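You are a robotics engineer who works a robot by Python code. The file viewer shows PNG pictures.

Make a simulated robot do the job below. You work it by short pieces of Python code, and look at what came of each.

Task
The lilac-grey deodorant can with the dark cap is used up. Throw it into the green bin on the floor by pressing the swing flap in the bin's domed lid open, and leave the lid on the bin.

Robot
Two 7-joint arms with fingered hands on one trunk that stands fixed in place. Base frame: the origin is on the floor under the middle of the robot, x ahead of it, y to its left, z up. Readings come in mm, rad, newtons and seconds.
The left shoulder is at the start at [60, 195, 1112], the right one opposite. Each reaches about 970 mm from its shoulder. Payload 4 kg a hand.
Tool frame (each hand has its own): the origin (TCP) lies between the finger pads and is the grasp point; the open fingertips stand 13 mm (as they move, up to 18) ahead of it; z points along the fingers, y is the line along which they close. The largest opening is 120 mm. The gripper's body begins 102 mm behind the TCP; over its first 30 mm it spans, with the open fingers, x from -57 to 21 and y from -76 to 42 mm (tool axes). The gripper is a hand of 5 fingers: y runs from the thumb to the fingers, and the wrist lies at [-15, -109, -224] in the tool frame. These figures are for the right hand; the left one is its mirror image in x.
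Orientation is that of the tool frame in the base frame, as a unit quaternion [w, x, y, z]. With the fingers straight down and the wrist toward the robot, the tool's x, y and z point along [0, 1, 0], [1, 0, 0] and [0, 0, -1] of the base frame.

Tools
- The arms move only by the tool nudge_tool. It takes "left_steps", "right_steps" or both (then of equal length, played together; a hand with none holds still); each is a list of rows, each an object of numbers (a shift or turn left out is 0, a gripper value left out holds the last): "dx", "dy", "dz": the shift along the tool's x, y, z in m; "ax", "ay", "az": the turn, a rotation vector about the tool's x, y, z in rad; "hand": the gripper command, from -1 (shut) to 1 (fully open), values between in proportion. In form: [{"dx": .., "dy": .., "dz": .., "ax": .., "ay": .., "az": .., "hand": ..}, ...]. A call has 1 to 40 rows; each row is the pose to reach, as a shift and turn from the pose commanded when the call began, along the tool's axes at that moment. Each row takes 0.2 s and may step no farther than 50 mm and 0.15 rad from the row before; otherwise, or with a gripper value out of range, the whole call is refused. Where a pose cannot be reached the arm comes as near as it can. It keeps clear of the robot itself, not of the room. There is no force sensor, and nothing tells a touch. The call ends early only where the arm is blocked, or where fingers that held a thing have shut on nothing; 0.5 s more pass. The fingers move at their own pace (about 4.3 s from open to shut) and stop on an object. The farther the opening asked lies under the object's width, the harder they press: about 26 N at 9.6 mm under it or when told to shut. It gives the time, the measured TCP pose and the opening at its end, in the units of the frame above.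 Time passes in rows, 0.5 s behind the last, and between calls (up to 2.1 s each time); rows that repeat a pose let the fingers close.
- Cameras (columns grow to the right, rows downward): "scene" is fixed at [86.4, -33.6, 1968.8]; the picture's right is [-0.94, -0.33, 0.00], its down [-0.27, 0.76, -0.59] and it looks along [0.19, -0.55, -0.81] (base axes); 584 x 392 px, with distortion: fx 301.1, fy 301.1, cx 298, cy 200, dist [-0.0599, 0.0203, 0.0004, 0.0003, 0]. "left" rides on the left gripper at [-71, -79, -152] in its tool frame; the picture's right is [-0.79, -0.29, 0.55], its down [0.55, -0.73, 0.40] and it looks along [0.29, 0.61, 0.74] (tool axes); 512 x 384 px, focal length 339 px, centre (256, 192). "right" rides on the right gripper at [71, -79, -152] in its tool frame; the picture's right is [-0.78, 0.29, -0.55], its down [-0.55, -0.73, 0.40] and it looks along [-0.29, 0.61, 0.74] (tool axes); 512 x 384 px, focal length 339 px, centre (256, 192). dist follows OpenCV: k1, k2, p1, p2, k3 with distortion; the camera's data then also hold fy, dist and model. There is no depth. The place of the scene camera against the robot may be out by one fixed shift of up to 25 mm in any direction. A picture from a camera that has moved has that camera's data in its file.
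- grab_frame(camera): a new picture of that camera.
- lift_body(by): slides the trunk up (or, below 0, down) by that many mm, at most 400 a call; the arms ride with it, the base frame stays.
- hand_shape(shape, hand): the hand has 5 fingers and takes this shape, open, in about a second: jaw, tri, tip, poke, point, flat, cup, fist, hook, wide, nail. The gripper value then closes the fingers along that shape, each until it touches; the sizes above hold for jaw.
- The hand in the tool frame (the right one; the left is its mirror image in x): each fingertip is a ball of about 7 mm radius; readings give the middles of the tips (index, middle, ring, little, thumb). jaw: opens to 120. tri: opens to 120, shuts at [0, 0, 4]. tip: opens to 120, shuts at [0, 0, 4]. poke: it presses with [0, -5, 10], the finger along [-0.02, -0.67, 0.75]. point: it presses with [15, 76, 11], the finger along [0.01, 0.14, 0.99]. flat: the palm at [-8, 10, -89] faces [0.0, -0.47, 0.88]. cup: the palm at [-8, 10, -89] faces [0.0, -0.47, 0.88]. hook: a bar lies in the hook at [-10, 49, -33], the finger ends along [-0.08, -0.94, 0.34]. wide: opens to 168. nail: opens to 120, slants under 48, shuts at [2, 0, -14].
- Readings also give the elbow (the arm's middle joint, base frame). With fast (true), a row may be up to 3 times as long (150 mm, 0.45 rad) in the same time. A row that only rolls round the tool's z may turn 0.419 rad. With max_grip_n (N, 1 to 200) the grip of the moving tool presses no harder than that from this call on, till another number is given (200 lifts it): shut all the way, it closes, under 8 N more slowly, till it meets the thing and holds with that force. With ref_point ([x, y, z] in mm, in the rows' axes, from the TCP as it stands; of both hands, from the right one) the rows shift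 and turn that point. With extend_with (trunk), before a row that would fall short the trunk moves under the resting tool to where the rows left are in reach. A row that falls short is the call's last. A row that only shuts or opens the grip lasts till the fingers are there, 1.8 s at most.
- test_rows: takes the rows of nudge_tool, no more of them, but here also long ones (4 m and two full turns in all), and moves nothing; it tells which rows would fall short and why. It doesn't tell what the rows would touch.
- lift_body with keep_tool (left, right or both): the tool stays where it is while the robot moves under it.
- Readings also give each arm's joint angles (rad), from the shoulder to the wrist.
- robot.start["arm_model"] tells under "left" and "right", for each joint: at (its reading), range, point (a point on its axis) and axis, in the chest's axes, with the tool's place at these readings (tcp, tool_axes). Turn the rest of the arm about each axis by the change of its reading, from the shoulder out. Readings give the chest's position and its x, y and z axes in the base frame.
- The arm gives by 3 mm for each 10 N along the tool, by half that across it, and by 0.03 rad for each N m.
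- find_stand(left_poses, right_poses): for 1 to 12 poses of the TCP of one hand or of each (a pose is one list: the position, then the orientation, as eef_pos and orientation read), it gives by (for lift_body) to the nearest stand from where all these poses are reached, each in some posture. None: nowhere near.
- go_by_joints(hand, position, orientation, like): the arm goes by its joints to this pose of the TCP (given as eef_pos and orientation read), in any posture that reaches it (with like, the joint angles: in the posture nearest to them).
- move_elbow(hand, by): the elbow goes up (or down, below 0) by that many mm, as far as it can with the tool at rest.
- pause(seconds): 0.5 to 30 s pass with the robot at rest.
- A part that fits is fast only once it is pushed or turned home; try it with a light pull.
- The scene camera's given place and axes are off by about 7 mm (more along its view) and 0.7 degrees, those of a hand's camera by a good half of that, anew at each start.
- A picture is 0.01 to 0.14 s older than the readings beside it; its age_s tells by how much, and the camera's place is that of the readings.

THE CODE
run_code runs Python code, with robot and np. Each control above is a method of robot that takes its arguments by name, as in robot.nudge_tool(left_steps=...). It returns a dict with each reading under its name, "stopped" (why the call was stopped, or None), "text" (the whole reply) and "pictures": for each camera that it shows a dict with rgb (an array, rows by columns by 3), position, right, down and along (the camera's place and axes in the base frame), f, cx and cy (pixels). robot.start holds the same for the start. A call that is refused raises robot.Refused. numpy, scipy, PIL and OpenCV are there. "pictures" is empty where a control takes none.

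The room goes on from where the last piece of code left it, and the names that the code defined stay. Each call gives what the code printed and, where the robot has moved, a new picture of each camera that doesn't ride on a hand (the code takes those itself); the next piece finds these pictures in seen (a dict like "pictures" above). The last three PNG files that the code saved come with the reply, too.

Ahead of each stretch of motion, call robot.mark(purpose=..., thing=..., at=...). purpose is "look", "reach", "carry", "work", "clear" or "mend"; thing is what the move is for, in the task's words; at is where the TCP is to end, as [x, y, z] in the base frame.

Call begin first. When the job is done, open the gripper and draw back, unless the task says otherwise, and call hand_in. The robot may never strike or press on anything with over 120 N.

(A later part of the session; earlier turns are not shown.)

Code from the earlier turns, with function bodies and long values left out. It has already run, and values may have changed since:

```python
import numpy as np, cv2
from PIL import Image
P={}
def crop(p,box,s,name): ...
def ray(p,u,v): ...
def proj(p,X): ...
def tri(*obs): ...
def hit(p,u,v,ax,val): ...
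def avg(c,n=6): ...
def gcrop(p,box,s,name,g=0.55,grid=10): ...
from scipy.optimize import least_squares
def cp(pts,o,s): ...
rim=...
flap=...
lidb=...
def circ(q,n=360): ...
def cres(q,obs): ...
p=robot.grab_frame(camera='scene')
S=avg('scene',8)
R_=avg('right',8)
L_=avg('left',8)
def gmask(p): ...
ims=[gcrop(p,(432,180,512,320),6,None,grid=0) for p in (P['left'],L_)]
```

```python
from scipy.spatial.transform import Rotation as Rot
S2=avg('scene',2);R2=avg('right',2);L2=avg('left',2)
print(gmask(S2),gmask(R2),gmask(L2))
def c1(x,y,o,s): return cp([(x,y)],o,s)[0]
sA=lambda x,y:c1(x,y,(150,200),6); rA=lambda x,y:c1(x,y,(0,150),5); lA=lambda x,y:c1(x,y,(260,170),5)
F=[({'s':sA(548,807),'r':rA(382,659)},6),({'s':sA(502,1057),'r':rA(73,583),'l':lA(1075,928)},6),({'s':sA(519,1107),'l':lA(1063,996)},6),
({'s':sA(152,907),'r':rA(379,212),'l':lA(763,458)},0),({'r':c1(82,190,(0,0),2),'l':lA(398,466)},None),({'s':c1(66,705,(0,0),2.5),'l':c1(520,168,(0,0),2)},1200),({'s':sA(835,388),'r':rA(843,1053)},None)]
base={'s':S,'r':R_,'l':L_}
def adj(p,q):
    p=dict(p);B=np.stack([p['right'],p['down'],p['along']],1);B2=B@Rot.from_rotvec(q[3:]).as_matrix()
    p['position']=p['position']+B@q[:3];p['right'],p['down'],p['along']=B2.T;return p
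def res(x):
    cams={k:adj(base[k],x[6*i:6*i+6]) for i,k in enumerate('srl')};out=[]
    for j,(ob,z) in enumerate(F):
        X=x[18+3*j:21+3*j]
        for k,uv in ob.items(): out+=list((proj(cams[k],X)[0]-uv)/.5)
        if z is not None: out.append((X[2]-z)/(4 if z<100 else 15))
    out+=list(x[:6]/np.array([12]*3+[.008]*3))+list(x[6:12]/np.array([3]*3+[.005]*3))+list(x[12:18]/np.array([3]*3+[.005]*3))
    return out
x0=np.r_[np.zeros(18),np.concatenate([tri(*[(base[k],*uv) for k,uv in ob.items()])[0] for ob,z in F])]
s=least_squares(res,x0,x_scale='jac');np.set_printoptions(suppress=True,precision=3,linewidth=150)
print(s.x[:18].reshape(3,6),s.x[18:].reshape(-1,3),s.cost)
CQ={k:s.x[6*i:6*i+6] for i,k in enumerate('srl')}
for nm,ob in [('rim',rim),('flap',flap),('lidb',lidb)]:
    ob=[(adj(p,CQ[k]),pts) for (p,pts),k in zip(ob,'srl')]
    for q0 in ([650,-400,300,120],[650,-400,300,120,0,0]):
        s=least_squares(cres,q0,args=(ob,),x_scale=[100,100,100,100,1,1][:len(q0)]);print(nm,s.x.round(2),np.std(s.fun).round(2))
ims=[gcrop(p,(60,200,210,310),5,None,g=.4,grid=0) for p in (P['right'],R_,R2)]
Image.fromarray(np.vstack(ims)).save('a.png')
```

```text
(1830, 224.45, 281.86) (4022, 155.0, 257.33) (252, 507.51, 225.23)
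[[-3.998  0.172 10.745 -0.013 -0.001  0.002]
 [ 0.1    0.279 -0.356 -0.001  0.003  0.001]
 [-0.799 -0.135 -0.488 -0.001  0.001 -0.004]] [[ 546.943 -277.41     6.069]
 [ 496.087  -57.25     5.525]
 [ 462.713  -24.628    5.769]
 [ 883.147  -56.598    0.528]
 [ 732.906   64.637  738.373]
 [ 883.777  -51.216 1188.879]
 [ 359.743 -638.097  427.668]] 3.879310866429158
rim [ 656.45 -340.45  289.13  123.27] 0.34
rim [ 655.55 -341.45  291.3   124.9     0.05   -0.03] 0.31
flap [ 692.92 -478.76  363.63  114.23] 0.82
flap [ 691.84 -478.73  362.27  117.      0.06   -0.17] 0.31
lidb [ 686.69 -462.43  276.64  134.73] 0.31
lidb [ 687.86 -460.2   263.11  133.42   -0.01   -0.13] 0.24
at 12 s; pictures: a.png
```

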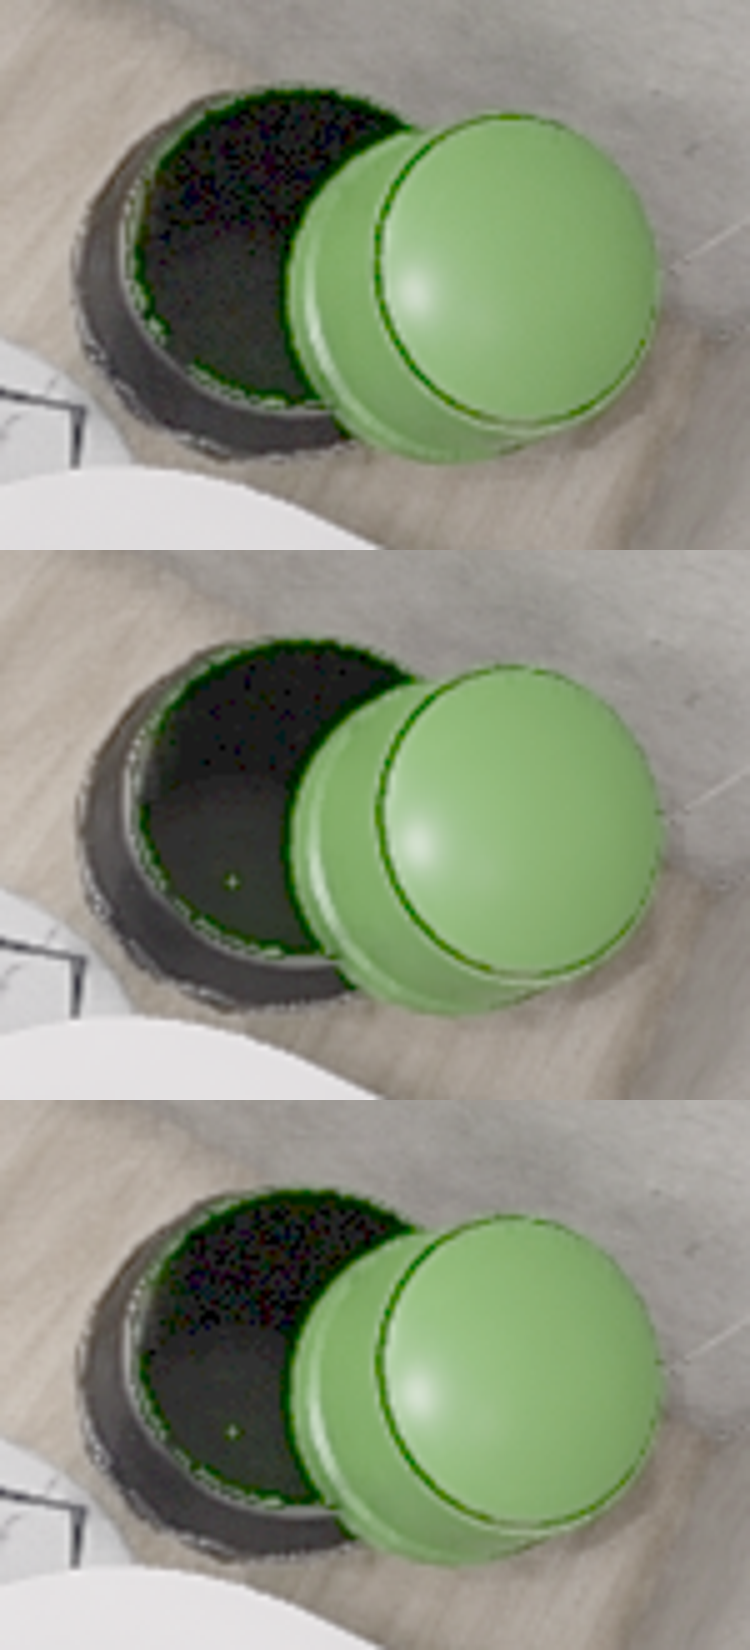

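```python
Sc=adj(S,CQ['s']);Rc=adj(R_,CQ['r'])
print('seat',[hit(Sc,*sA(*xy),2,430)[:2] for xy in [(745,375),(680,470),(625,620),(612,720),(640,820),(720,890),(795,917),(1055,720),(1100,500)]])
print('toilet lid top',tri((Sc,*sA(775,143)),(Rc,*rA(1170,955))),hit(Sc,*sA(1130,250),1,-720),hit(Sc,*sA(790,100),1,-730))
for z in (850,900,950): print('chest corner',z,hit(Sc,*sA(860,800),2,z),hit(Sc,965/2.5,918/2.5,2,z))
AM=robot.start['arm_model']
ST={k:v for k,v in robot.start.items() if k not in('pictures','arm_model')}
def q2R(q): return Rot.from_quat([q[1],q[2],q[3],q[0]]).as_matrix()
def R2q(R):
    q=Rot.from_matrix(R).as_quat();return [float(q[3]),float(q[0]),float(q[1]),float(q[2])]
def fk(h,q,cz=None):
    m=AM[h];R=np.eye(3);t=np.zeros(3);pts=[]
    for i in range(7):
        p=np.array(m['point'][i]);a=np.array(m['axis'][i]);a=a/np.linalg.norm(a)
        pts.append(R@p+t)
        Ri=Rot.from_rotvec(a*(q[i]-m['at'][i])).as_matrix();t=R@(p-Ri@p)+t;R=R@Ri
    C=np.array(ST['chest axes']).T;c=np.array(ST['chest position'],float)
    if cz is not None: c[2]=cz
    pts.append(R@np.array(m['tcp'])+t)
    return np.array(pts)@C.T+c+[-5,-4,1], C@R@np.array(m['tool_axes']).T
def ik(h,p,R,q0,cz=None,w=3):
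    lo,hi=np.array(AM[h]['range']).T
    def f(q):
        P_,Rq=fk(h,q,cz);return np.r_[P_[-1]-p,300*Rot.from_matrix(Rq@R.T).as_rotvec(),w*(q-q0)]
    s=least_squares(f,np.clip(q0,lo+.011,hi-.011),bounds=(lo+.01,hi-.01));return s.x,np.linalg.norm(s.fun[:6])
R0=np.array([[0,1,0],[1,0,0],[0,0,-1.]]).T
def ori(az,pitch=0,roll=0,spin=0):
    # az: heading of tool y; pitch: fingers tip forward; roll: about tool y; spin: about tool z
    return Rot.from_euler('z',az,degrees=True).as_matrix()@R0@Rot.from_euler('XYZ',[-pitch,roll,spin],degrees=True).as_matrix()
print(fk('right',ST['right_joint angles']))
print(ori(0,20))
q=np.array(ST['right_joint angles']);q[3]=0.04;P_,_=fk('right',q);print(np.linalg.norm(P_[5]-P_[1]))
for e in (.2,.4,.6,.8): q[3]=e;P_,_=fk('right',q);print(e,np.linalg.norm(P_[5]-P_[1]))
```

```text
seat [array([ 439.2, -622.2]), array([ 459.9, -519.9]), array([ 452.4, -383. ]), array([ 429.5, -304.7]), array([ 377.2, -241.6]), array([ 297.9, -215. ]), array([ 236. , -216.4]), array([  88.3, -424.2]), array([ 103.6, -615.1])]
toilet lid top (array([ 360.7, -580.7,  942.4]), [4.8, 4.8]) [ 133.7 -720.   690.1] [ 420.6 -730.   746.5]
chest corner 850 [ 183.2 -238.1  850. ] [-142.5 -236.3  850. ]
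chest corner 900 [ 179.1 -229.1  900. ] [-132.  -227.4  900. ]
chest corner 950 [ 175.  -220.1  950. ] [-121.4 -218.5  950. ]
(array([[  55.413, -141.997,  955.871],
       [  55.427, -199.029, 1111.981],
       [  -4.41 , -233.28 , 1192.097],
       [-115.035, -308.635, 1402.536],
       [ -47.755, -306.399, 1501.094],
       [ 145.996, -340.389, 1653.958],
       [ 187.934, -340.554, 1597.859],
       [ 253.75 , -326.018, 1429.857]]), array([[ 0.001,  1.   , -0.004],
       [ 1.   , -0.001, -0.003],
       [-0.003, -0.004, -1.   ]]))
[[ 0.     0.94   0.342]
 [ 1.     0.     0.   ]
 [ 0.     0.342 -0.94 ]]
710.7377851679493
0.2 715.0272111631997
0.4 714.0045931875972
0.6 705.9011951257081
0.8 690.7997170491916
at 12 s; pictures: none, as the robot has not moved
```

```python
from scipy.spatial.transform import Slerp
CMD={h:[np.array(ST[h+'_eef_pos'],float),q2R(ST[h+'_orientation'])] for h in('left','right')}
def upd(r):
    for k,v in r.items():
        if k not in('pictures',): ST[k]=v
def show(h='right'):
    print('t',ST['time'],'stopped',ST['stopped'],'pos',ST[h+'_eef_pos'],'cmd',CMD[h][0].round(1),'rot err',np.degrees(Rot.from_matrix(q2R(ST[h+'_orientation'])@CMD[h][1].T).as_rotvec()).round(2),'open',ST[h+'_opening'],'elbow',ST[h+'_elbow'],'q',ST[h+'_joint angles'],'chest',ST['chest position'])
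def path(h,wps,step=35,astep=.11,ease=True,start=None):
    # smooth path through waypoints [(pos,R)], corners rounded
    st=start or CMD[h]
    Ps=np.array([st[0]]+[np.array(w[0],float) for w in wps]);Rs=Rot.from_matrix([st[1]]+[w[1] for w in wps])
    d=[max(np.linalg.norm(Ps[i+1]-Ps[i])/step,(Rs[i+1]*Rs[i].inv()).magnitude()/astep,1e-3) for i in range(len(wps))]
    T=np.r_[0,np.cumsum(d)]
    from scipy.interpolate import PchipInterpolator
    f=PchipInterpolator(T,Ps);sl=Slerp(T,Rs)
    n=int(np.ceil(T[-1]-1e-6))
    w=np.ones(n)
    if ease and n>=2: w=np.r_[.35,.7,np.ones(max(n-2,0)),.7,.35]
    ts=np.minimum(np.cumsum(w)/w.sum()*T[-1],T[-1])
    return [(f(t),sl(t).as_matrix()) for t in ts]
def rows(h,poses,hand=None):
    p0,R0_=CMD[h];out=[]
    for i,(p,R) in enumerate(poses):
        d=R0_.T@(p-p0)/1000;a=Rot.from_matrix(R0_.T@R).as_rotvec()
        r=dict(zip(['dx','dy','dz','ax','ay','az'],map(float,np.r_[d,a])))
        if hand is not None:
            hv=hand[i] if hasattr(hand,'__len__') else hand
            if hv is not None: r['hand']=float(hv)
        out.append(r)
    return out
def test(h,poses): 
    r=robot.test_rows(**{h+'_steps':rows(h,poses)});print(r['text'])
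def go(h,poses,hand=None,**kw):
    r=robot.nudge_tool(**{h+'_steps':rows(h,poses,hand)},**kw);upd(r)
    if r['stopped']: print(r['text']);CMD[h]=[np.array(ST[h+'_eef_pos'],float),q2R(ST[h+'_orientation'])]
    else: CMD[h]=[np.array(poses[-1][0]),poses[-1][1]]
    show(h);return r
def lift(by,**kw):
    z0=ST['chest position'][2];r=robot.lift_body(by=by,**kw);upd(r)
    for h in CMD: CMD[h]=[np.array(ST[h+'_eef_pos'],float),q2R(ST[h+'_orientation'])]
    if r['stopped']: print(r['text'])
    show();return r
def sim(h,poses,cz=None,every=3,q=None):
    q=np.array(ST[h+'_joint angles']) if q is None else q
    for i,(p,R) in enumerate(poses):
        q,e=ik(h,p,R,q,cz);P_,_=fk(h,q,cz)
        if i%every==0 or i==len(poses)-1: print(i,'tcp',np.round(p),'err',round(e,1),'elbow',P_[3].round(),'wrist',P_[5].round(),'q',q.round(2))
    return q
# hand camera in the tool frame
Rt=q2R(ST['right_orientation']);CAMp=Rt.T@(R_['position']-np.array(ST['right_eef_pos']));CAMR=Rt.T@np.stack([R_['right'],R_['down'],R_['along']],1)
def vcam(p,R):
    B=R@CAMR;return dict(position=np.array(p)+R@CAMp,right=B[:,0],down=B[:,1],along=B[:,2],f=339.4,cx=256.,cy=192.,rgb=R_['rgb'])
def draw(p,curves,s=1,im=None,g=1):
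    if im is None: im=cv2.resize((255*(p['rgb']/255.)**g).astype(np.uint8),None,fx=s,fy=s,interpolation=cv2.INTER_CUBIC)
    for X,col in curves:
        X=np.array(X,float);X=X[(X-p['position'])@p['along']>10]
        if len(X): cv2.polylines(im,[(((proj(p,X)+.5)*s-.5)*16).clip(-1e6,1e6).astype(np.int32)],False,col,1,cv2.LINE_AA,4)
    return im
BIN=[(circ(np.array([654,-345,290,123.])),(255,0,0)),(circ(np.array([686,-465,270,134,.03,-.15])),(255,255,0)),(circ(np.array([690,-482,362,117,.03,-.15])),(0,255,255))]
ims=[]
for p,R in [((610,-570,740),ori(0,0)),((610,-570,590),ori(0,0)),((610,-560,740),ori(-10,5,5)),((610,-560,590),ori(-10,5,5))]:
    ims.append(draw(vcam(p,R),BIN));print(R[:,2],ik('right',np.array(p),R,np.array(ST['right_joint angles'])))
Image.fromarray(np.vstack([np.hstack(ims[:2]),np.hstack(ims[2:])])).save('a.png')
pp=path('right',[((430,-440,1130),ori(-3,0)),((590,-560,750),ori(-5,0))],step=42)
sim('right',pp);test('right',pp)
```

```text
[ 0.  0. -1.] (array([ 0.882,  0.917,  0.368,  1.415, -0.481,  0.159, -0.427]), np.float64(0.10302199695925361))
[ 0.  0. -1.] (array([ 0.937,  1.294,  0.422,  1.124, -0.634,  0.11 , -0.464]), np.float64(0.12830332324466637))
[ 0.101  0.071 -0.992] (array([ 0.873,  0.885,  0.312,  1.524, -0.472, -0.037, -0.23 ]), np.float64(0.10709082802928115))
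[ 0.101  0.071 -0.992] (array([ 0.929,  1.262,  0.34 ,  1.236, -0.618, -0.099, -0.248]), np.float64(0.11674292228118023))
0 tcp [ 261. -331. 1419.] err 0.0 elbow [-118. -310. 1401.] wrist [ 152. -346. 1642.] q [-0.08 -0.61  0.25  1.63 -0.33  1.56  0.12]
3 tcp [ 319. -367. 1329.] err 0.0 elbow [-114. -314. 1401.] wrist [ 210. -380. 1552.] q [-0.07 -0.61  0.08  1.87 -0.35  1.26  0.05]
6 tcp [ 379. -406. 1226.] err 0.0 elbow [ -79. -320. 1417.] wrist [ 270. -417. 1450.] q [-0.04 -0.5  -0.1   2.05 -0.39  0.92 -0.02]
9 tcp [ 434. -443. 1121.] err 0.0 elbow [  -5. -330. 1436.] wrist [ 325. -452. 1345.] q [-0.02 -0.28 -0.29  2.11 -0.37  0.59 -0.12]
12 tcp [ 485. -479. 1013.] err 0.1 elbow [ 113. -336. 1433.] wrist [ 376. -487. 1237.] q [ 0.07  0.07 -0.4   1.99  0.04  0.34 -0.54]
15 tcp [ 533. -514.  903.] err 0.0 elbow [ 206. -381. 1376.] wrist [ 423. -521. 1127.] q [ 0.47  0.4  -0.1   1.78  0.36  0.24 -0.91]
18 tcp [ 576. -548.  790.] err 0.0 elbow [ 264. -429. 1283.] wrist [ 467. -554. 1014.] q [ 0.65  0.72  0.05  1.52  0.37  0.17 -1.  ]
20 tcp [ 590. -560.  750.] err 0.0 elbow [ 280. -440. 1244.] wrist [ 481. -566.  974.] q [ 0.69  0.84  0.07  1.4   0.35  0.17 -1.01]
every row is in reach
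right fingertips at the last pose, as now bent (base frame): [[658.0, -559.0, 744.0], [657.0, -576.0, 744.0], [656.0, -593.0, 749.0], [656.0, -608.0, 767.0], [524.0, -554.0, 748.0]]
at 12 s; pictures: scene, a.png
```

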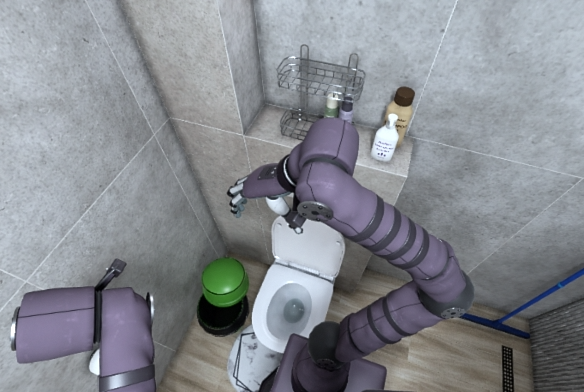

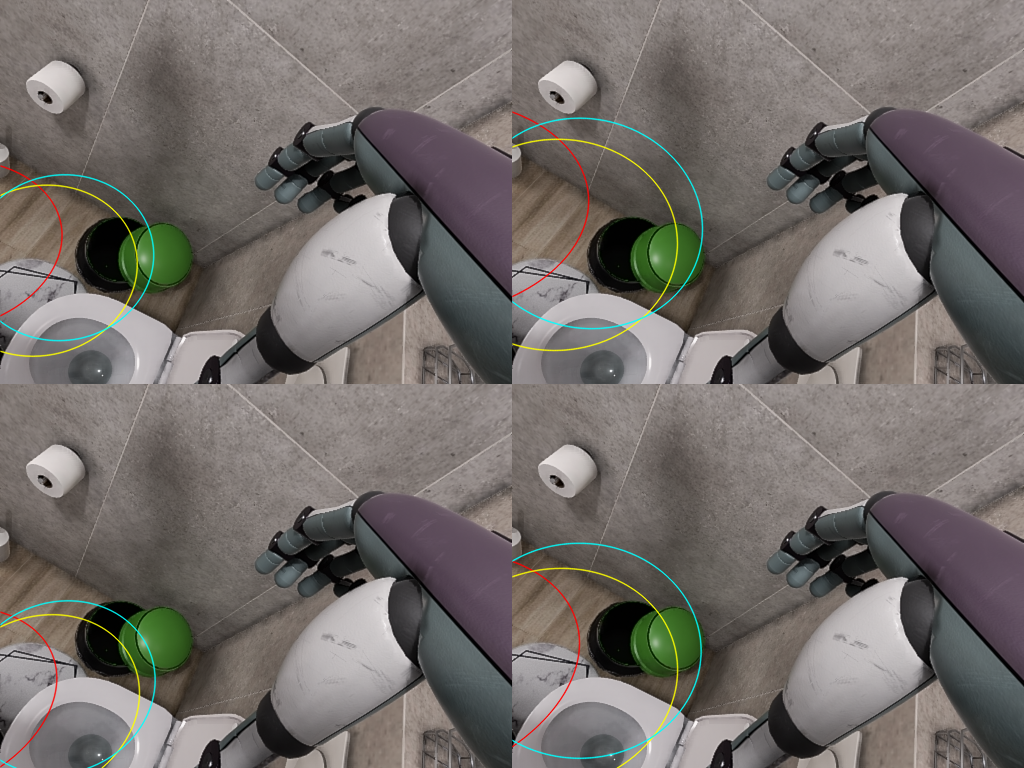

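```python
robot.mark(purpose='reach',thing="the bin's domed lid",at=[490,-470,770])
pp=path('right',[((490,-470,770),ori(0,0))],step=44)
go('right',pp)
R3=avg('right',3);S3=avg('scene',6)
Image.fromarray(draw(R3,[],2,g=.7)).save('a.png')
gcrop(S3,(260,30,430,180),7,'b.png',g=1)
gcrop(S3,(170,230,420,392),5,'c.png',g=.7,grid=20);
```

```text
t 18.2 stopped None pos [492.8, -466.0, 769.2] cmd [ 490. -470.  770.] rot err [-0.08  0.08  0.  ] open 119.7 elbow [288.9, -376.6, 1315.4] q [0.337, 0.675, -0.518, 1.803, 1.653, 0.447, -2.236] chest [-2.9, -3.2, 1113.3]
at 24 s; pictures: scene, a.png, b.png, c.png
```

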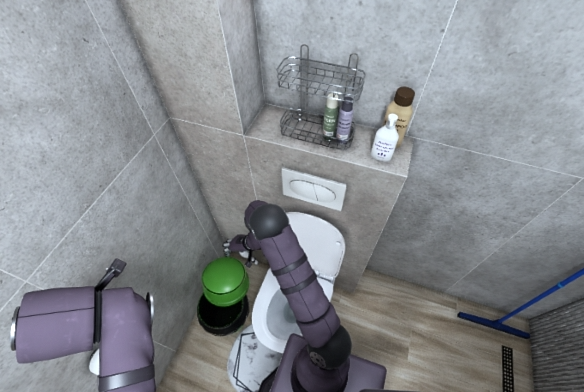

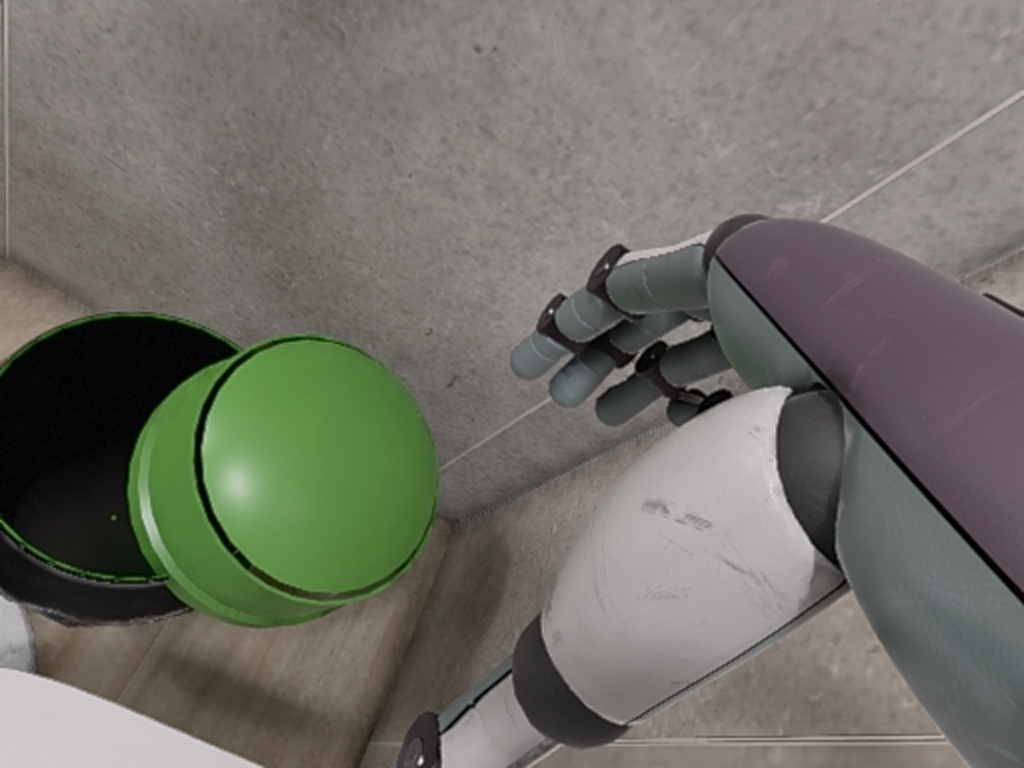

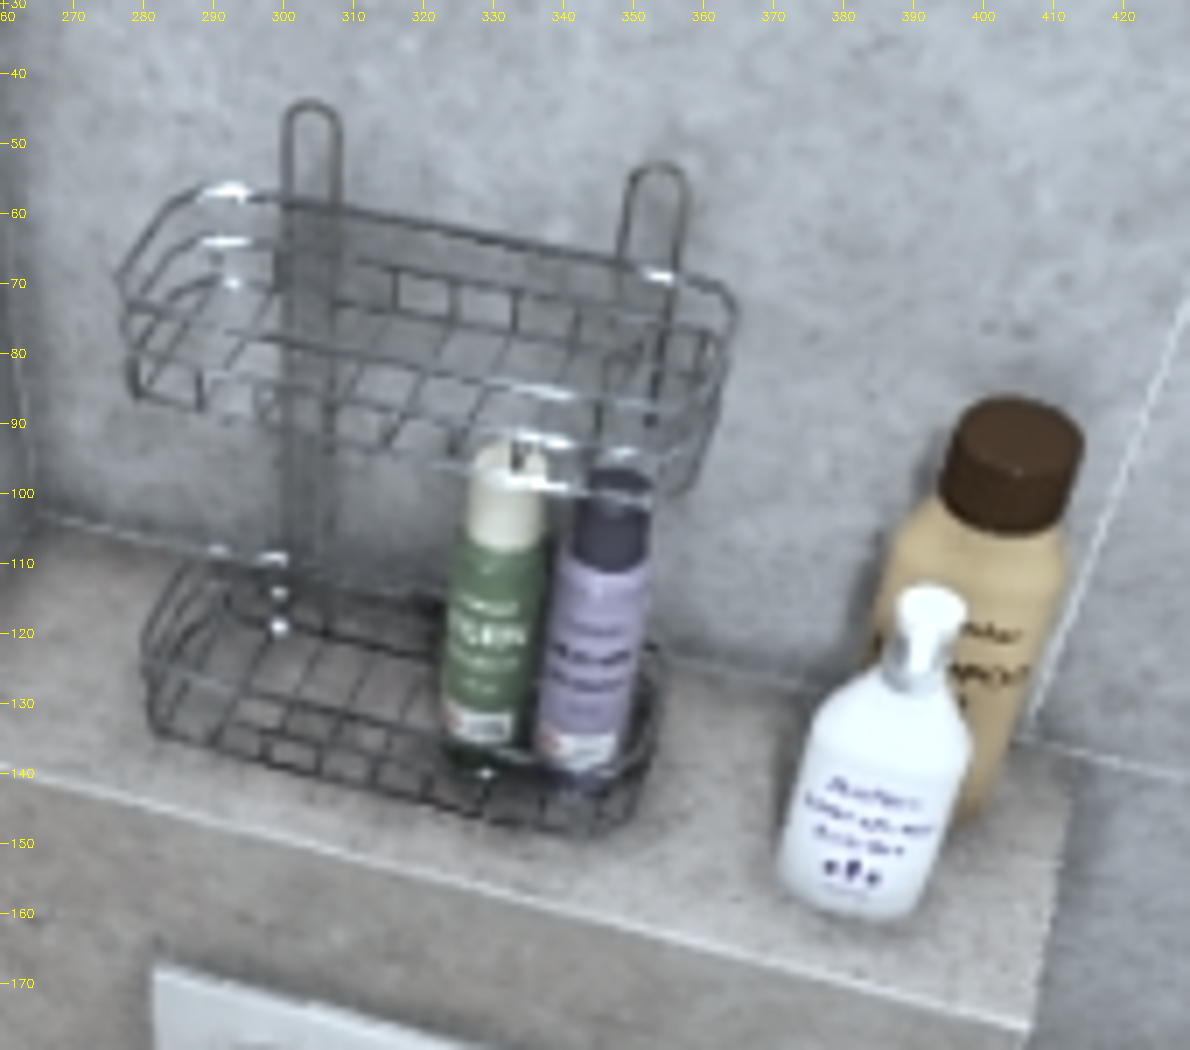

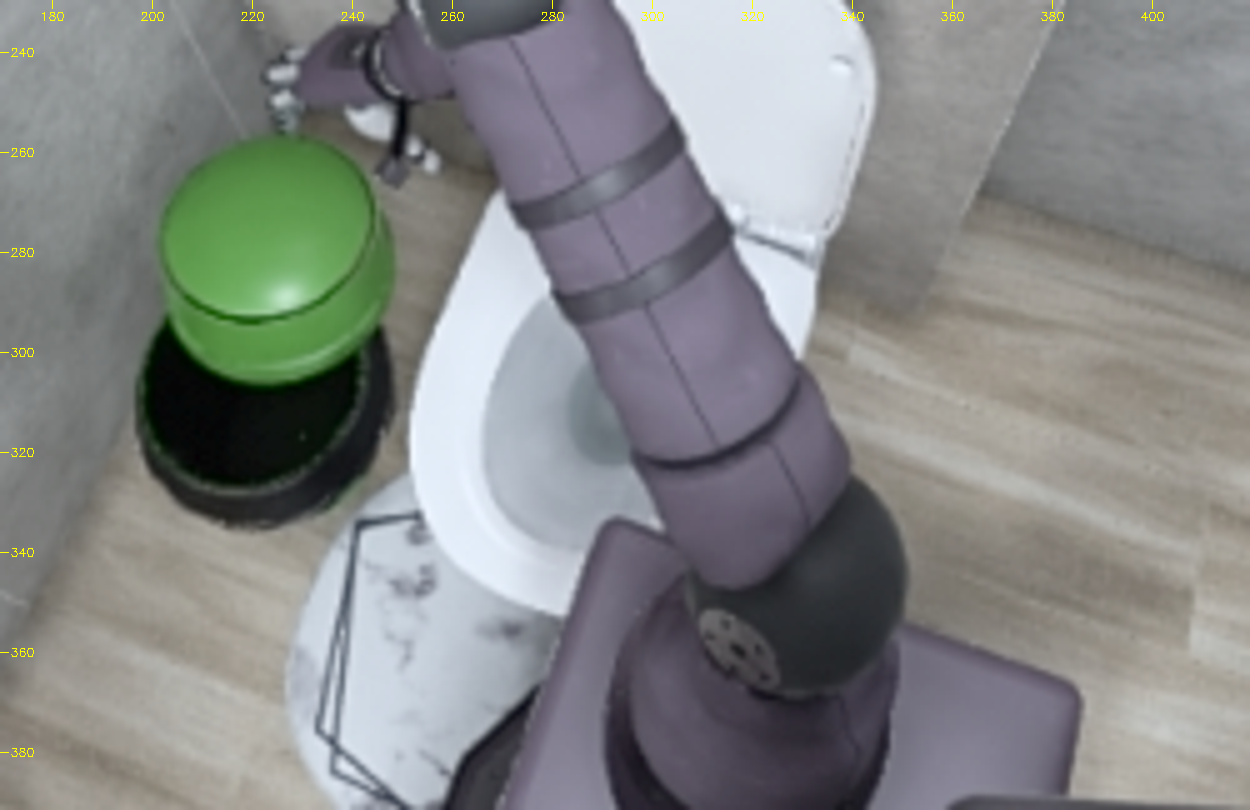

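```python
print(gmask(S3),gmask(seen['scene']))
R4=avg('right',4);print(gmask(R3),gmask(R4))
gcrop(R4,(0,145,235,325),6,'a.png',g=.6,grid=20);
```

```text
(1832, 224.58, 281.46) (1838, 224.67, 281.44)
(17597, 141.69, 240.68) (17538, 142.57, 241.45)
at 28 s; pictures: a.png
```

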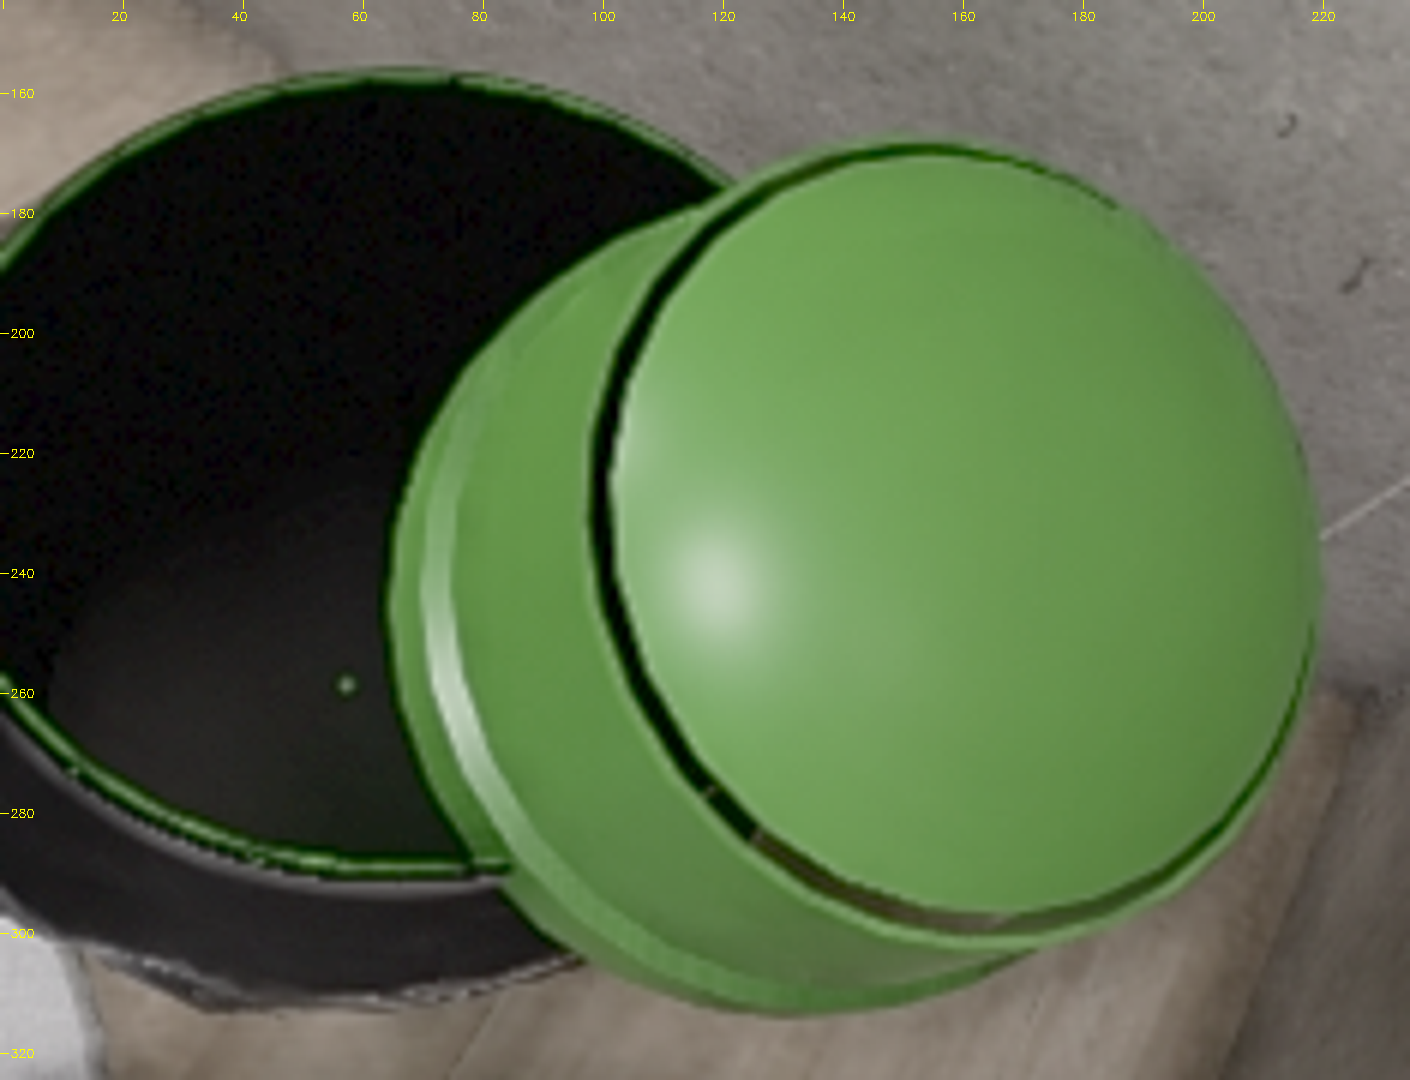

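```python
from scipy.ndimage import map_coordinates
def refine(p,q,tr,mode,rng=3,ch=1):
    # find ridge/edge points near the projected circle; tr = list of (deg0,deg1)
    X=circ(np.array(q,float),361);uv=proj(p,X);G=p['rgb'][...,ch].astype(float);c=proj(p,q[:3])[0];out=[]
    for a,b in tr:
        for t in range(a,b,5):
            i=t%360;tg=uv[i+1]-uv[i];n=np.array([tg[1],-tg[0]]);n/=np.linalg.norm(n)
            if n@(uv[i]-c)<0:n=-n
            s_=np.arange(-rng,rng+.01,.1);pts=uv[i]+np.outer(s_,n)
            if pts.min()<1 or pts[:,0].max()>G.shape[1]-2 or pts[:,1].max()>G.shape[0]-2: continue
            v=map_coordinates(G,[pts[:,1],pts[:,0]],order=3)
            k={'max':np.argmax(v),'min':np.argmin(v),'fall':np.argmin(np.gradient(v)),'abs':np.argmax(abs(np.gradient(v)))}[mode]
            if 0<k<len(s_)-1: out.append(tuple(pts[k]))
    return out
o4=lambda pts:cp(pts,(0,145),6)
rim4=o4([(5,255),(130,150),(280,88),(400,76),(550,94),(700,172),(10,690),(110,790),(220,845),(380,868),(460,866)])
gap4=o4([(600,480),(625,365),(690,250),(790,180),(920,150),(1030,165),(620,620),(690,765),(790,865),(900,913),(1000,922),(1130,895),(1230,820),(1295,700)])
lb4=o4([(690,207),(570,265),(470,360),(410,470),(387,600),(410,735),(465,845),(560,945),(680,998),(800,1016),(920,1000),(1020,962)])
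R4c=adj(R4,CQ['r'])
def fitc(ob,q0,fixr=None):
    f=(lambda q:cres(q,ob)) if fixr is None else (lambda q:np.r_[cres(q,ob),(q[3]-fixr)*10])
    s=least_squares(f,q0,x_scale=[100,100,100,100,1,1][:len(q0)],loss='soft_l1',f_scale=.5);return s.x,np.std(s.fun).round(2)
for nm,pts,q0,r in [('rim',rim4,[650,-350,290,123],123),('rim',rim4,[650,-350,290,123,0,0],123),('gap',gap4,[690,-480,360,117,0,-.15],117),('lidb',lb4,[685,-470,270,134,0,-.15],134)]:
    print(nm,*fitc([(R4c,pts)],q0,r))
print('dot',hit(R4c,*o4([(346,685)])[0],2,5),hit(Rc,*rA(532,581),2,5),hit(adj(S3,CQ['s']),*c1(302,436,(170,230),5),2,5))
for r in (119,121,125,127): print(r,*fitc([(R4c,rim4)],[650,-350,290,r],r))
ims=[gcrop(p,(50,255,130,320),10,None,g=.6,grid=10) for p in (R3,R4)]
ims2=[gcrop(p,(80,150,160,215),10,None,g=.6,grid=10) for p in (R3,R4)]
Image.fromarray(np.vstack([np.hstack(ims),np.hstack(ims2)])).save('a.png')
```

```text
rim [ 656.063 -343.939  284.075  123.   ] 0.39
rim [ 660.181 -341.686  266.637  123.      -0.078   -0.052] 0.26
gap [ 688.754 -483.919  360.9    117.       0.021   -0.185] 0.27
lidb [ 685.424 -465.872  274.814  134.      -0.144   -0.042] 0.2
dot [ 656.4 -344.7    5. ] [ 657.5 -344.7    5. ] [ 658.5 -348.5    5. ]
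119 [ 648.136 -345.571  304.827  119.   ] 0.39
121 [ 652.099 -344.755  294.451  121.   ] 0.39
125 [ 660.026 -343.122  273.699  125.   ] 0.39
127 [ 663.99  -342.306  263.323  127.   ] 0.39
at 28 s; pictures: a.png
```

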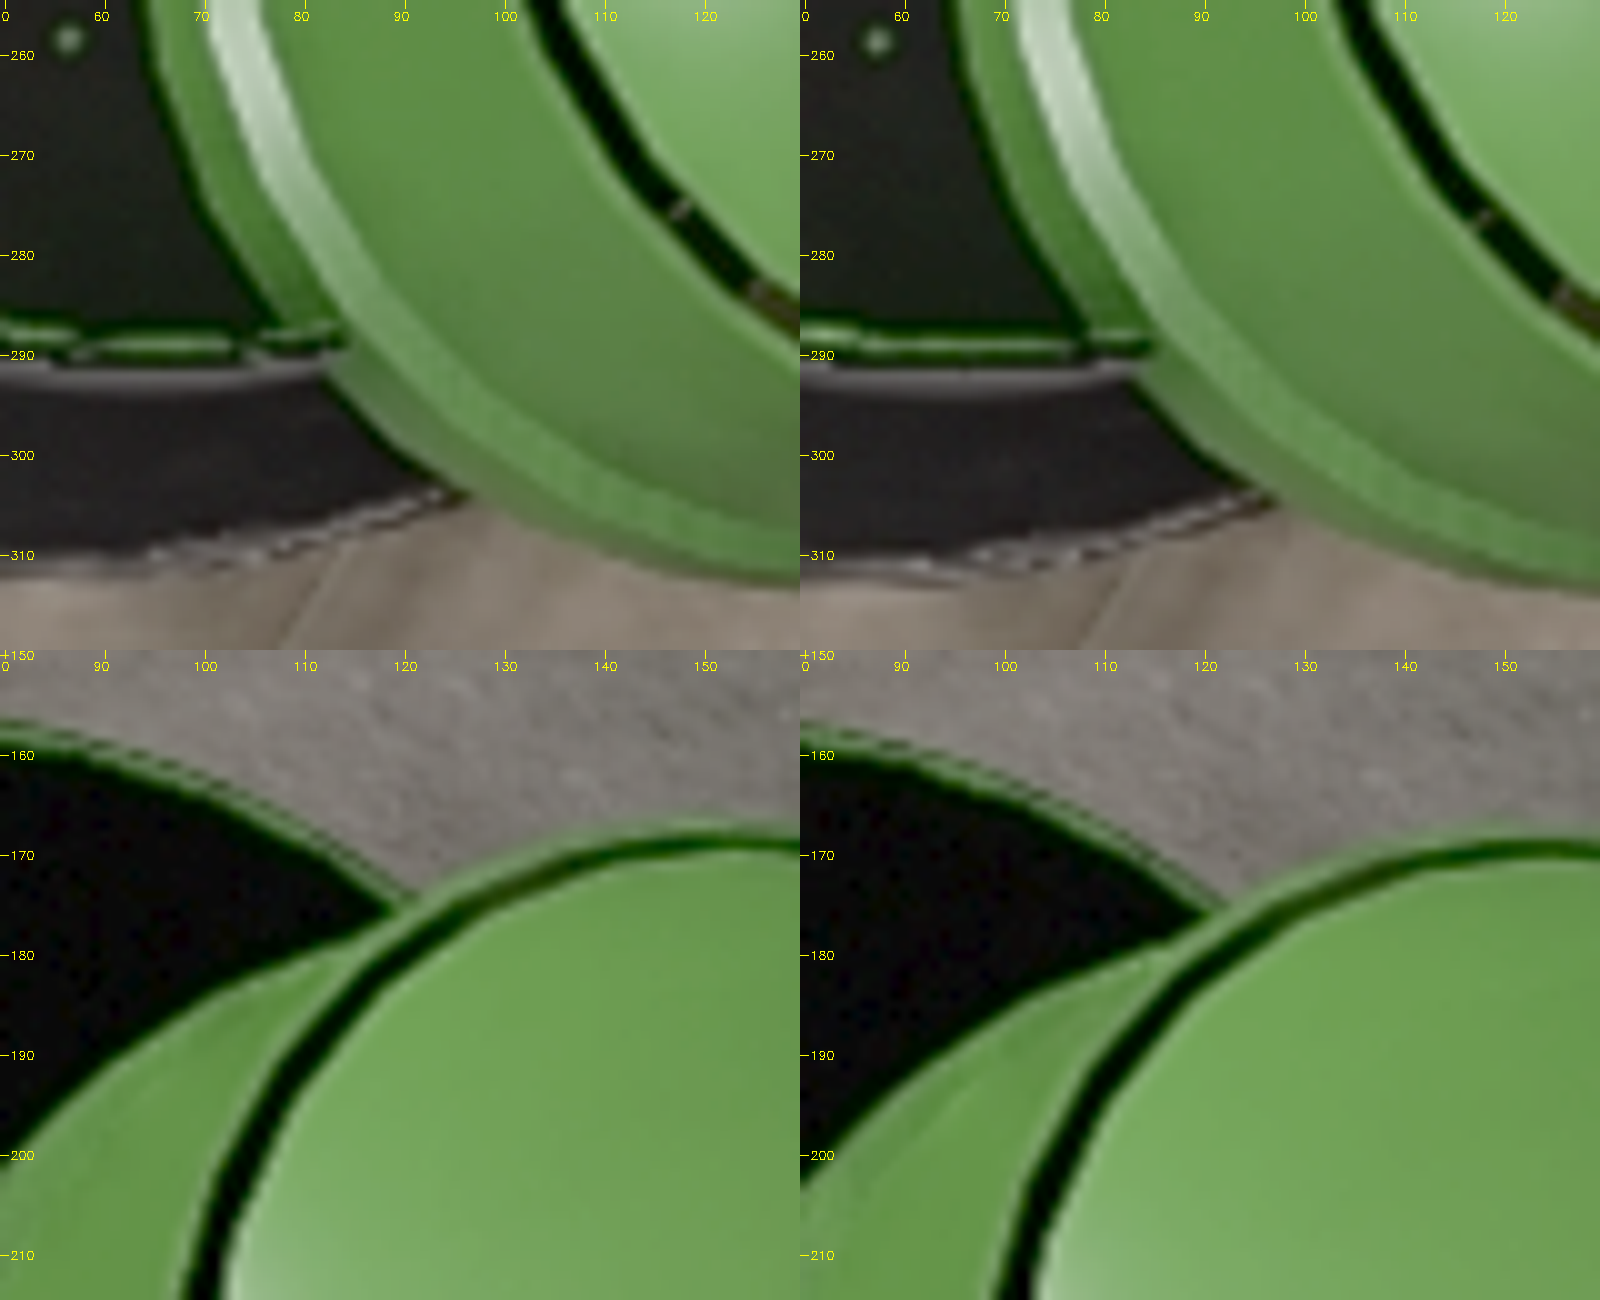

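```python
S3c=adj(S3,CQ['s']);sC=lambda x,y:c1(x,y,(170,230),5)
for x in (170,180,190,200):
    a=hit(S3c,*sC(600,535),0,x);b=hit(S3c,*sC(503,805),0,x);c=hit(S3c,*sC(625,520),2,a[2]);d=hit(S3c,*sC(1070,683),2,a[2]);e=hit(S3c,*sC(1082,705),2,a[2]);f=hit(S3c,*sC(1070,795),0,e[0])
    print(a,b,c,d,e,f)
im=draw(R4c,[(circ(np.array([656,-344,284,123.])),(255,0,0))],4,g=.7)[560:1320,:960]
Image.fromarray(im).save('a.png')
a=R4['rgb'][160:320,55:230].astype(np.float32)[...,1];hp=a-cv2.GaussianBlur(a,(0,0),2.5)
Image.fromarray(cv2.resize(np.clip(128+hp*12,0,255).astype(np.uint8),None,fx=6,fy=6,interpolation=cv2.INTER_CUBIC)).save('b.png')
```

```text
[ 170.  -185.3 1076.2] [ 170.   -47.7 1097.8] [ 159.7 -197.2 1076.2] [ -88.3 -196.3 1076.2] [ -96.2 -188.  1076.2] [ -96.2 -144.5 1083.9]
[ 180.  -204.2  962.6] [180. -49. 987.] [ 168.3 -217.6  962.6] [-111.5 -216.6  962.6] [-120.4 -207.3  962.6] [-120.4 -158.2  971.3]
[ 190.  -223.1  849. ] [190.  -50.2 876.2] [ 177.  -238.1  849. ] [-134.7 -236.9  849. ] [-144.6 -226.6  849. ] [-144.6 -171.9  858.8]
[ 200.  -242.1  735.4] [200.  -51.5 765.4] [ 185.7 -258.5  735.4] [-157.9 -257.3  735.4] [-168.8 -245.8  735.4] [-168.8 -185.6  746.2]
at 28 s; pictures: a.png, b.png
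```

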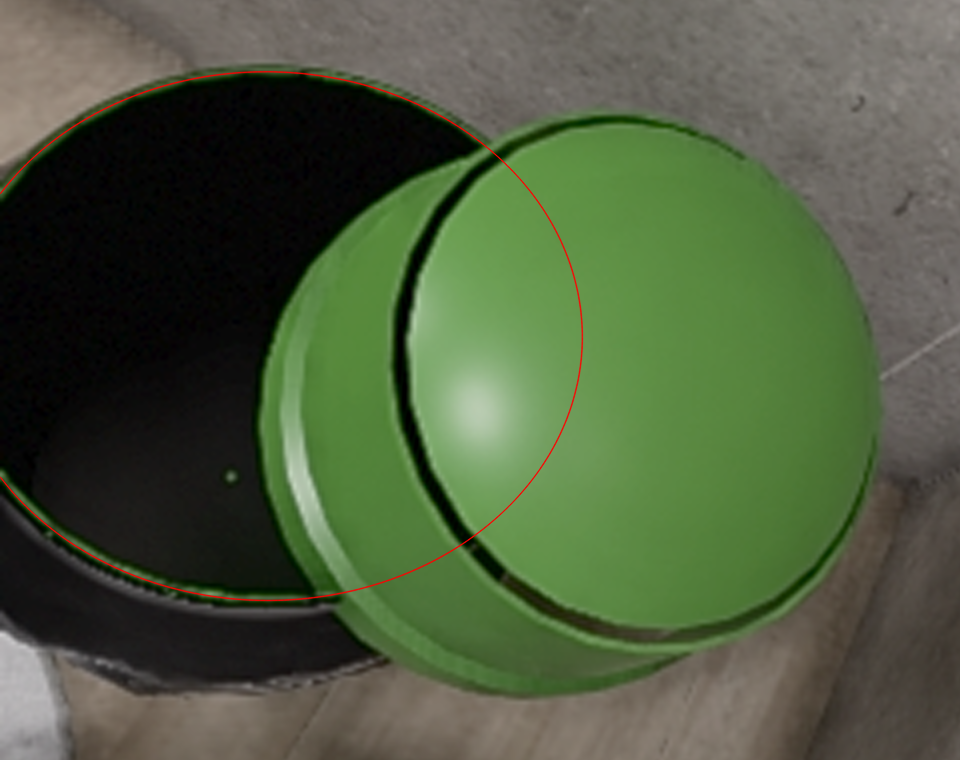

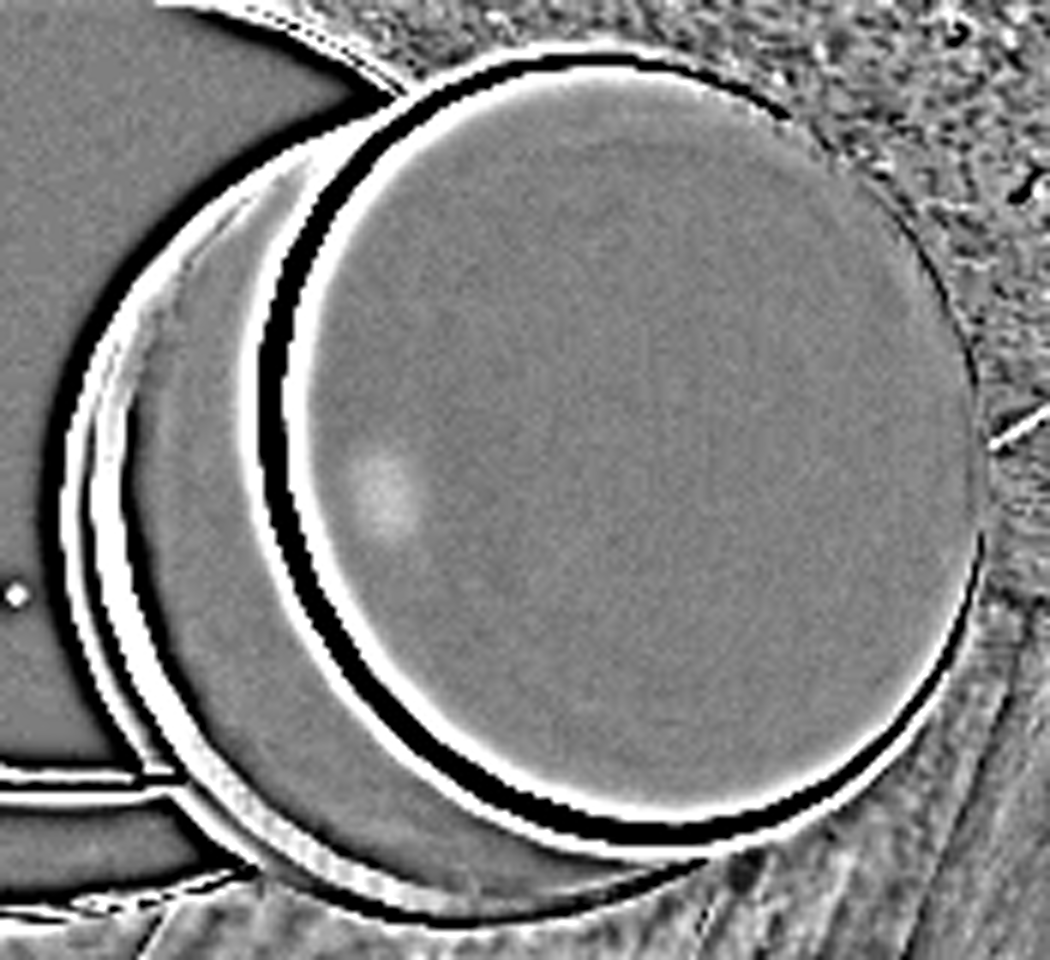

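```python
robot.mark(purpose='reach',thing="the bin's domed lid",at=[493,-466,609])
lift(-160)
R5=avg('right',1);S5=avg('scene',1);L5=avg('left',1)
Image.fromarray(draw(R5,[],2,g=.7)).save('a.png')
Image.fromarray(draw(L5,[],1,g=.7)).save('b.png')
gcrop(S5,(170,230,420,392),5,'c.png',g=.7,grid=20);
```

```text
t 31.3 stopped None pos [492.7, -465.9, 610.4] cmd [ 492.7 -465.9  610.4] rot err [0. 0. 0.] open 119.7 elbow [287.2, -373.2, 1155.4] q [0.33, 0.675, -0.525, 1.803, 1.653, 0.45, -2.232] chest [-1.7, -2.8, 952.9]
at 33 s; pictures: scene, a.png, b.png, c.png
```

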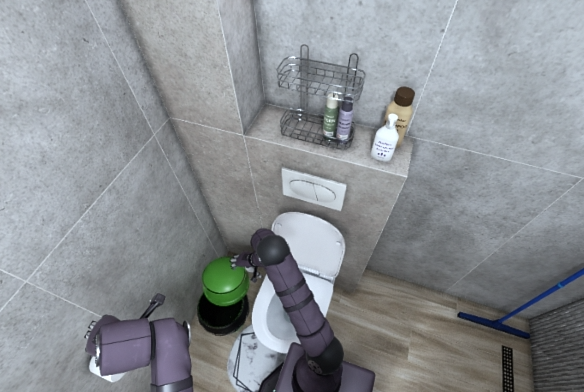

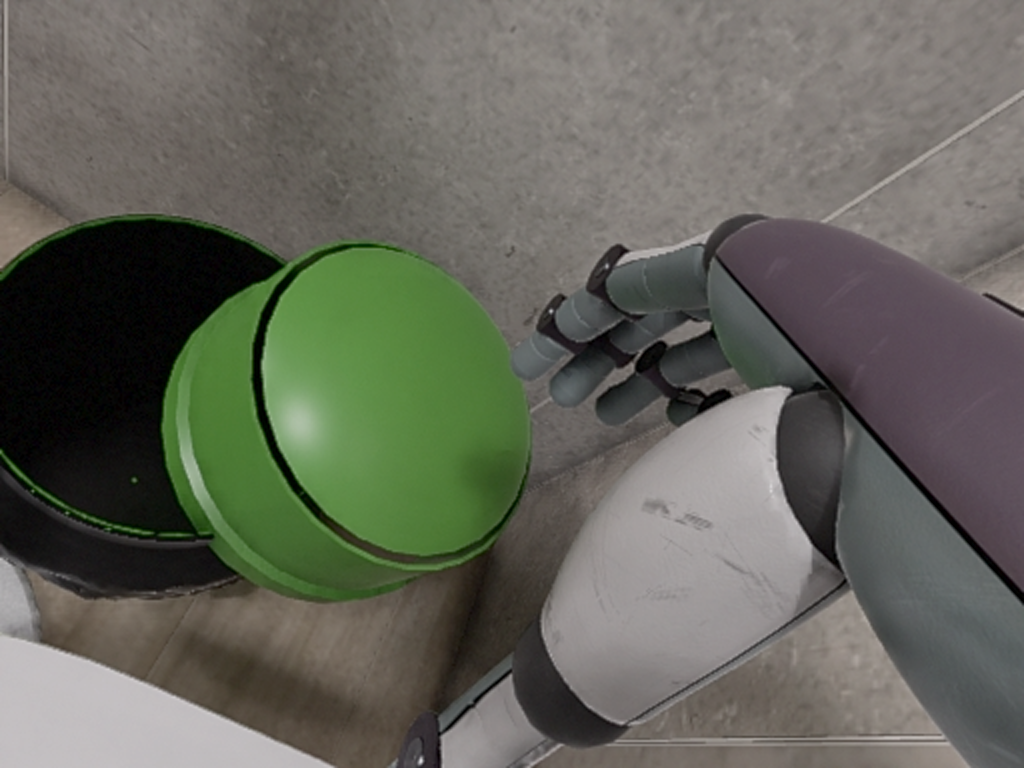

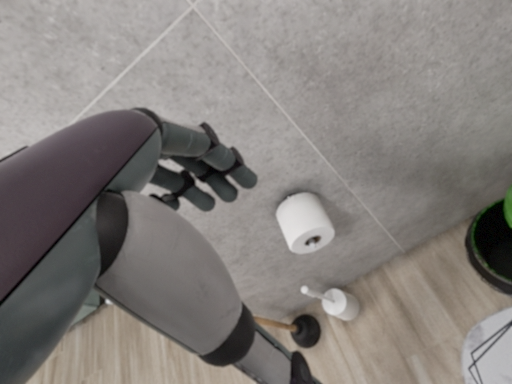

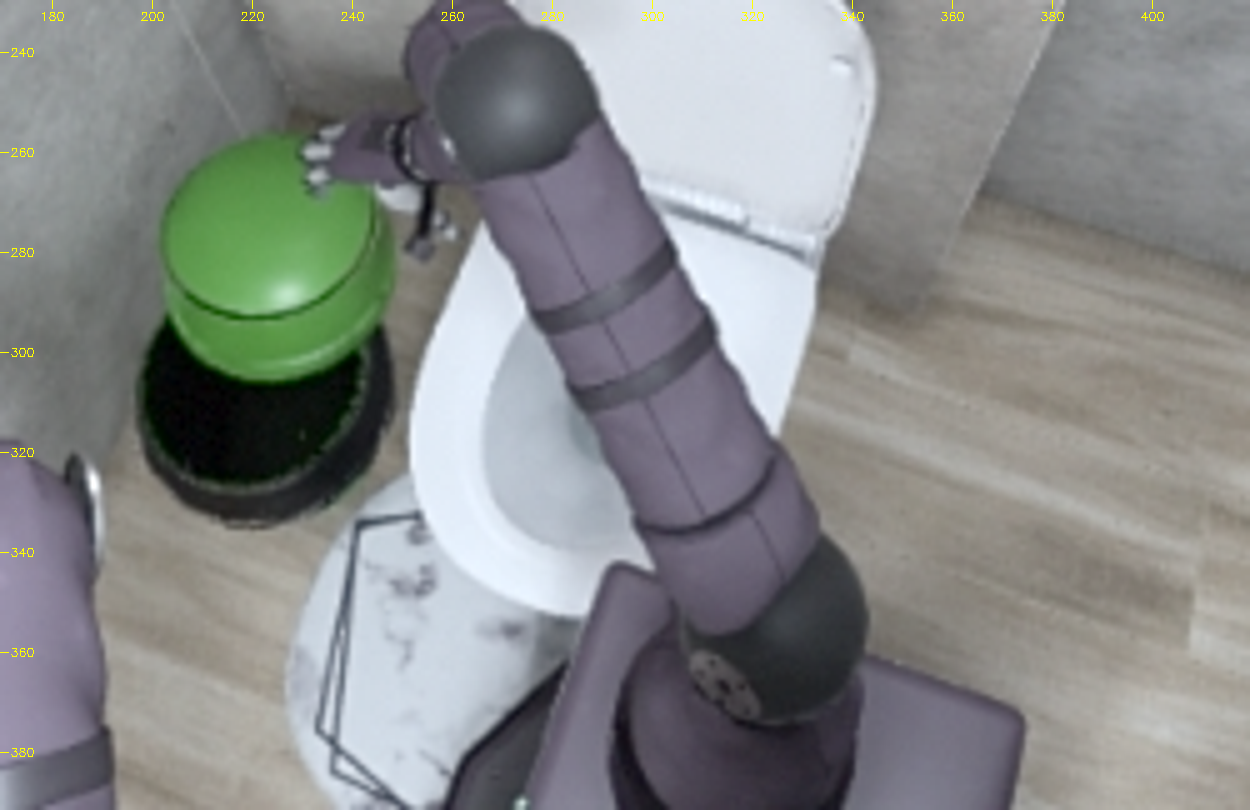

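```python
S5c=adj(S5,CQ['s']);S5s=dict(S5c);S5s['position']=S5c['position']+[-1.2,-.4,160.4]
print('chest corners (at top height)',tri((S3c,*sC(612,518)),(S5s,*sC(616,561))),tri((S3c,*sC(1080,692)),(S5s,*sC(1024,715))))
R5c=adj(R5,CQ['r'])
gcrop(R5,(0,100,280,310),5,'a.png',g=.6,grid=20)
qg=np.array([688.8,-485,360.9,117,.02,-.185]);qr=np.array([656,-345,284,123.])
for it in range(3):
    g5=refine(R5c,qg,[(20,250)],'min',5);g4=refine(R4c,qg,[(0,270)],'min',4)
    qg,e=fitc([(R5c,g5),(R4c,g4)],qg);
    r5=refine(R5c,qr,[(-5,205)],'max',3);r4=refine(R4c,qr,[(-5,205)],'max',3)
    r5=[x for x in r5 if x[1]>200]
print(qg,e)
Image.fromarray(draw(R5c,[(circ(qg),(255,0,0)),(circ(qr),(255,0,0))],4,g=.7)[400:1240,:1120]).save('b.png')
```

```text
chest corners (at top height) (array([ 183.2, -232. ,  875. ]), [0.7, 0.7]) (array([-132.4, -226.6,  892.5]), [0.6, 0.6])
[ 689.17  -484.578  361.191  116.296    0.      -0.173] 0.98
at 33 s; pictures: a.png, b.png
```

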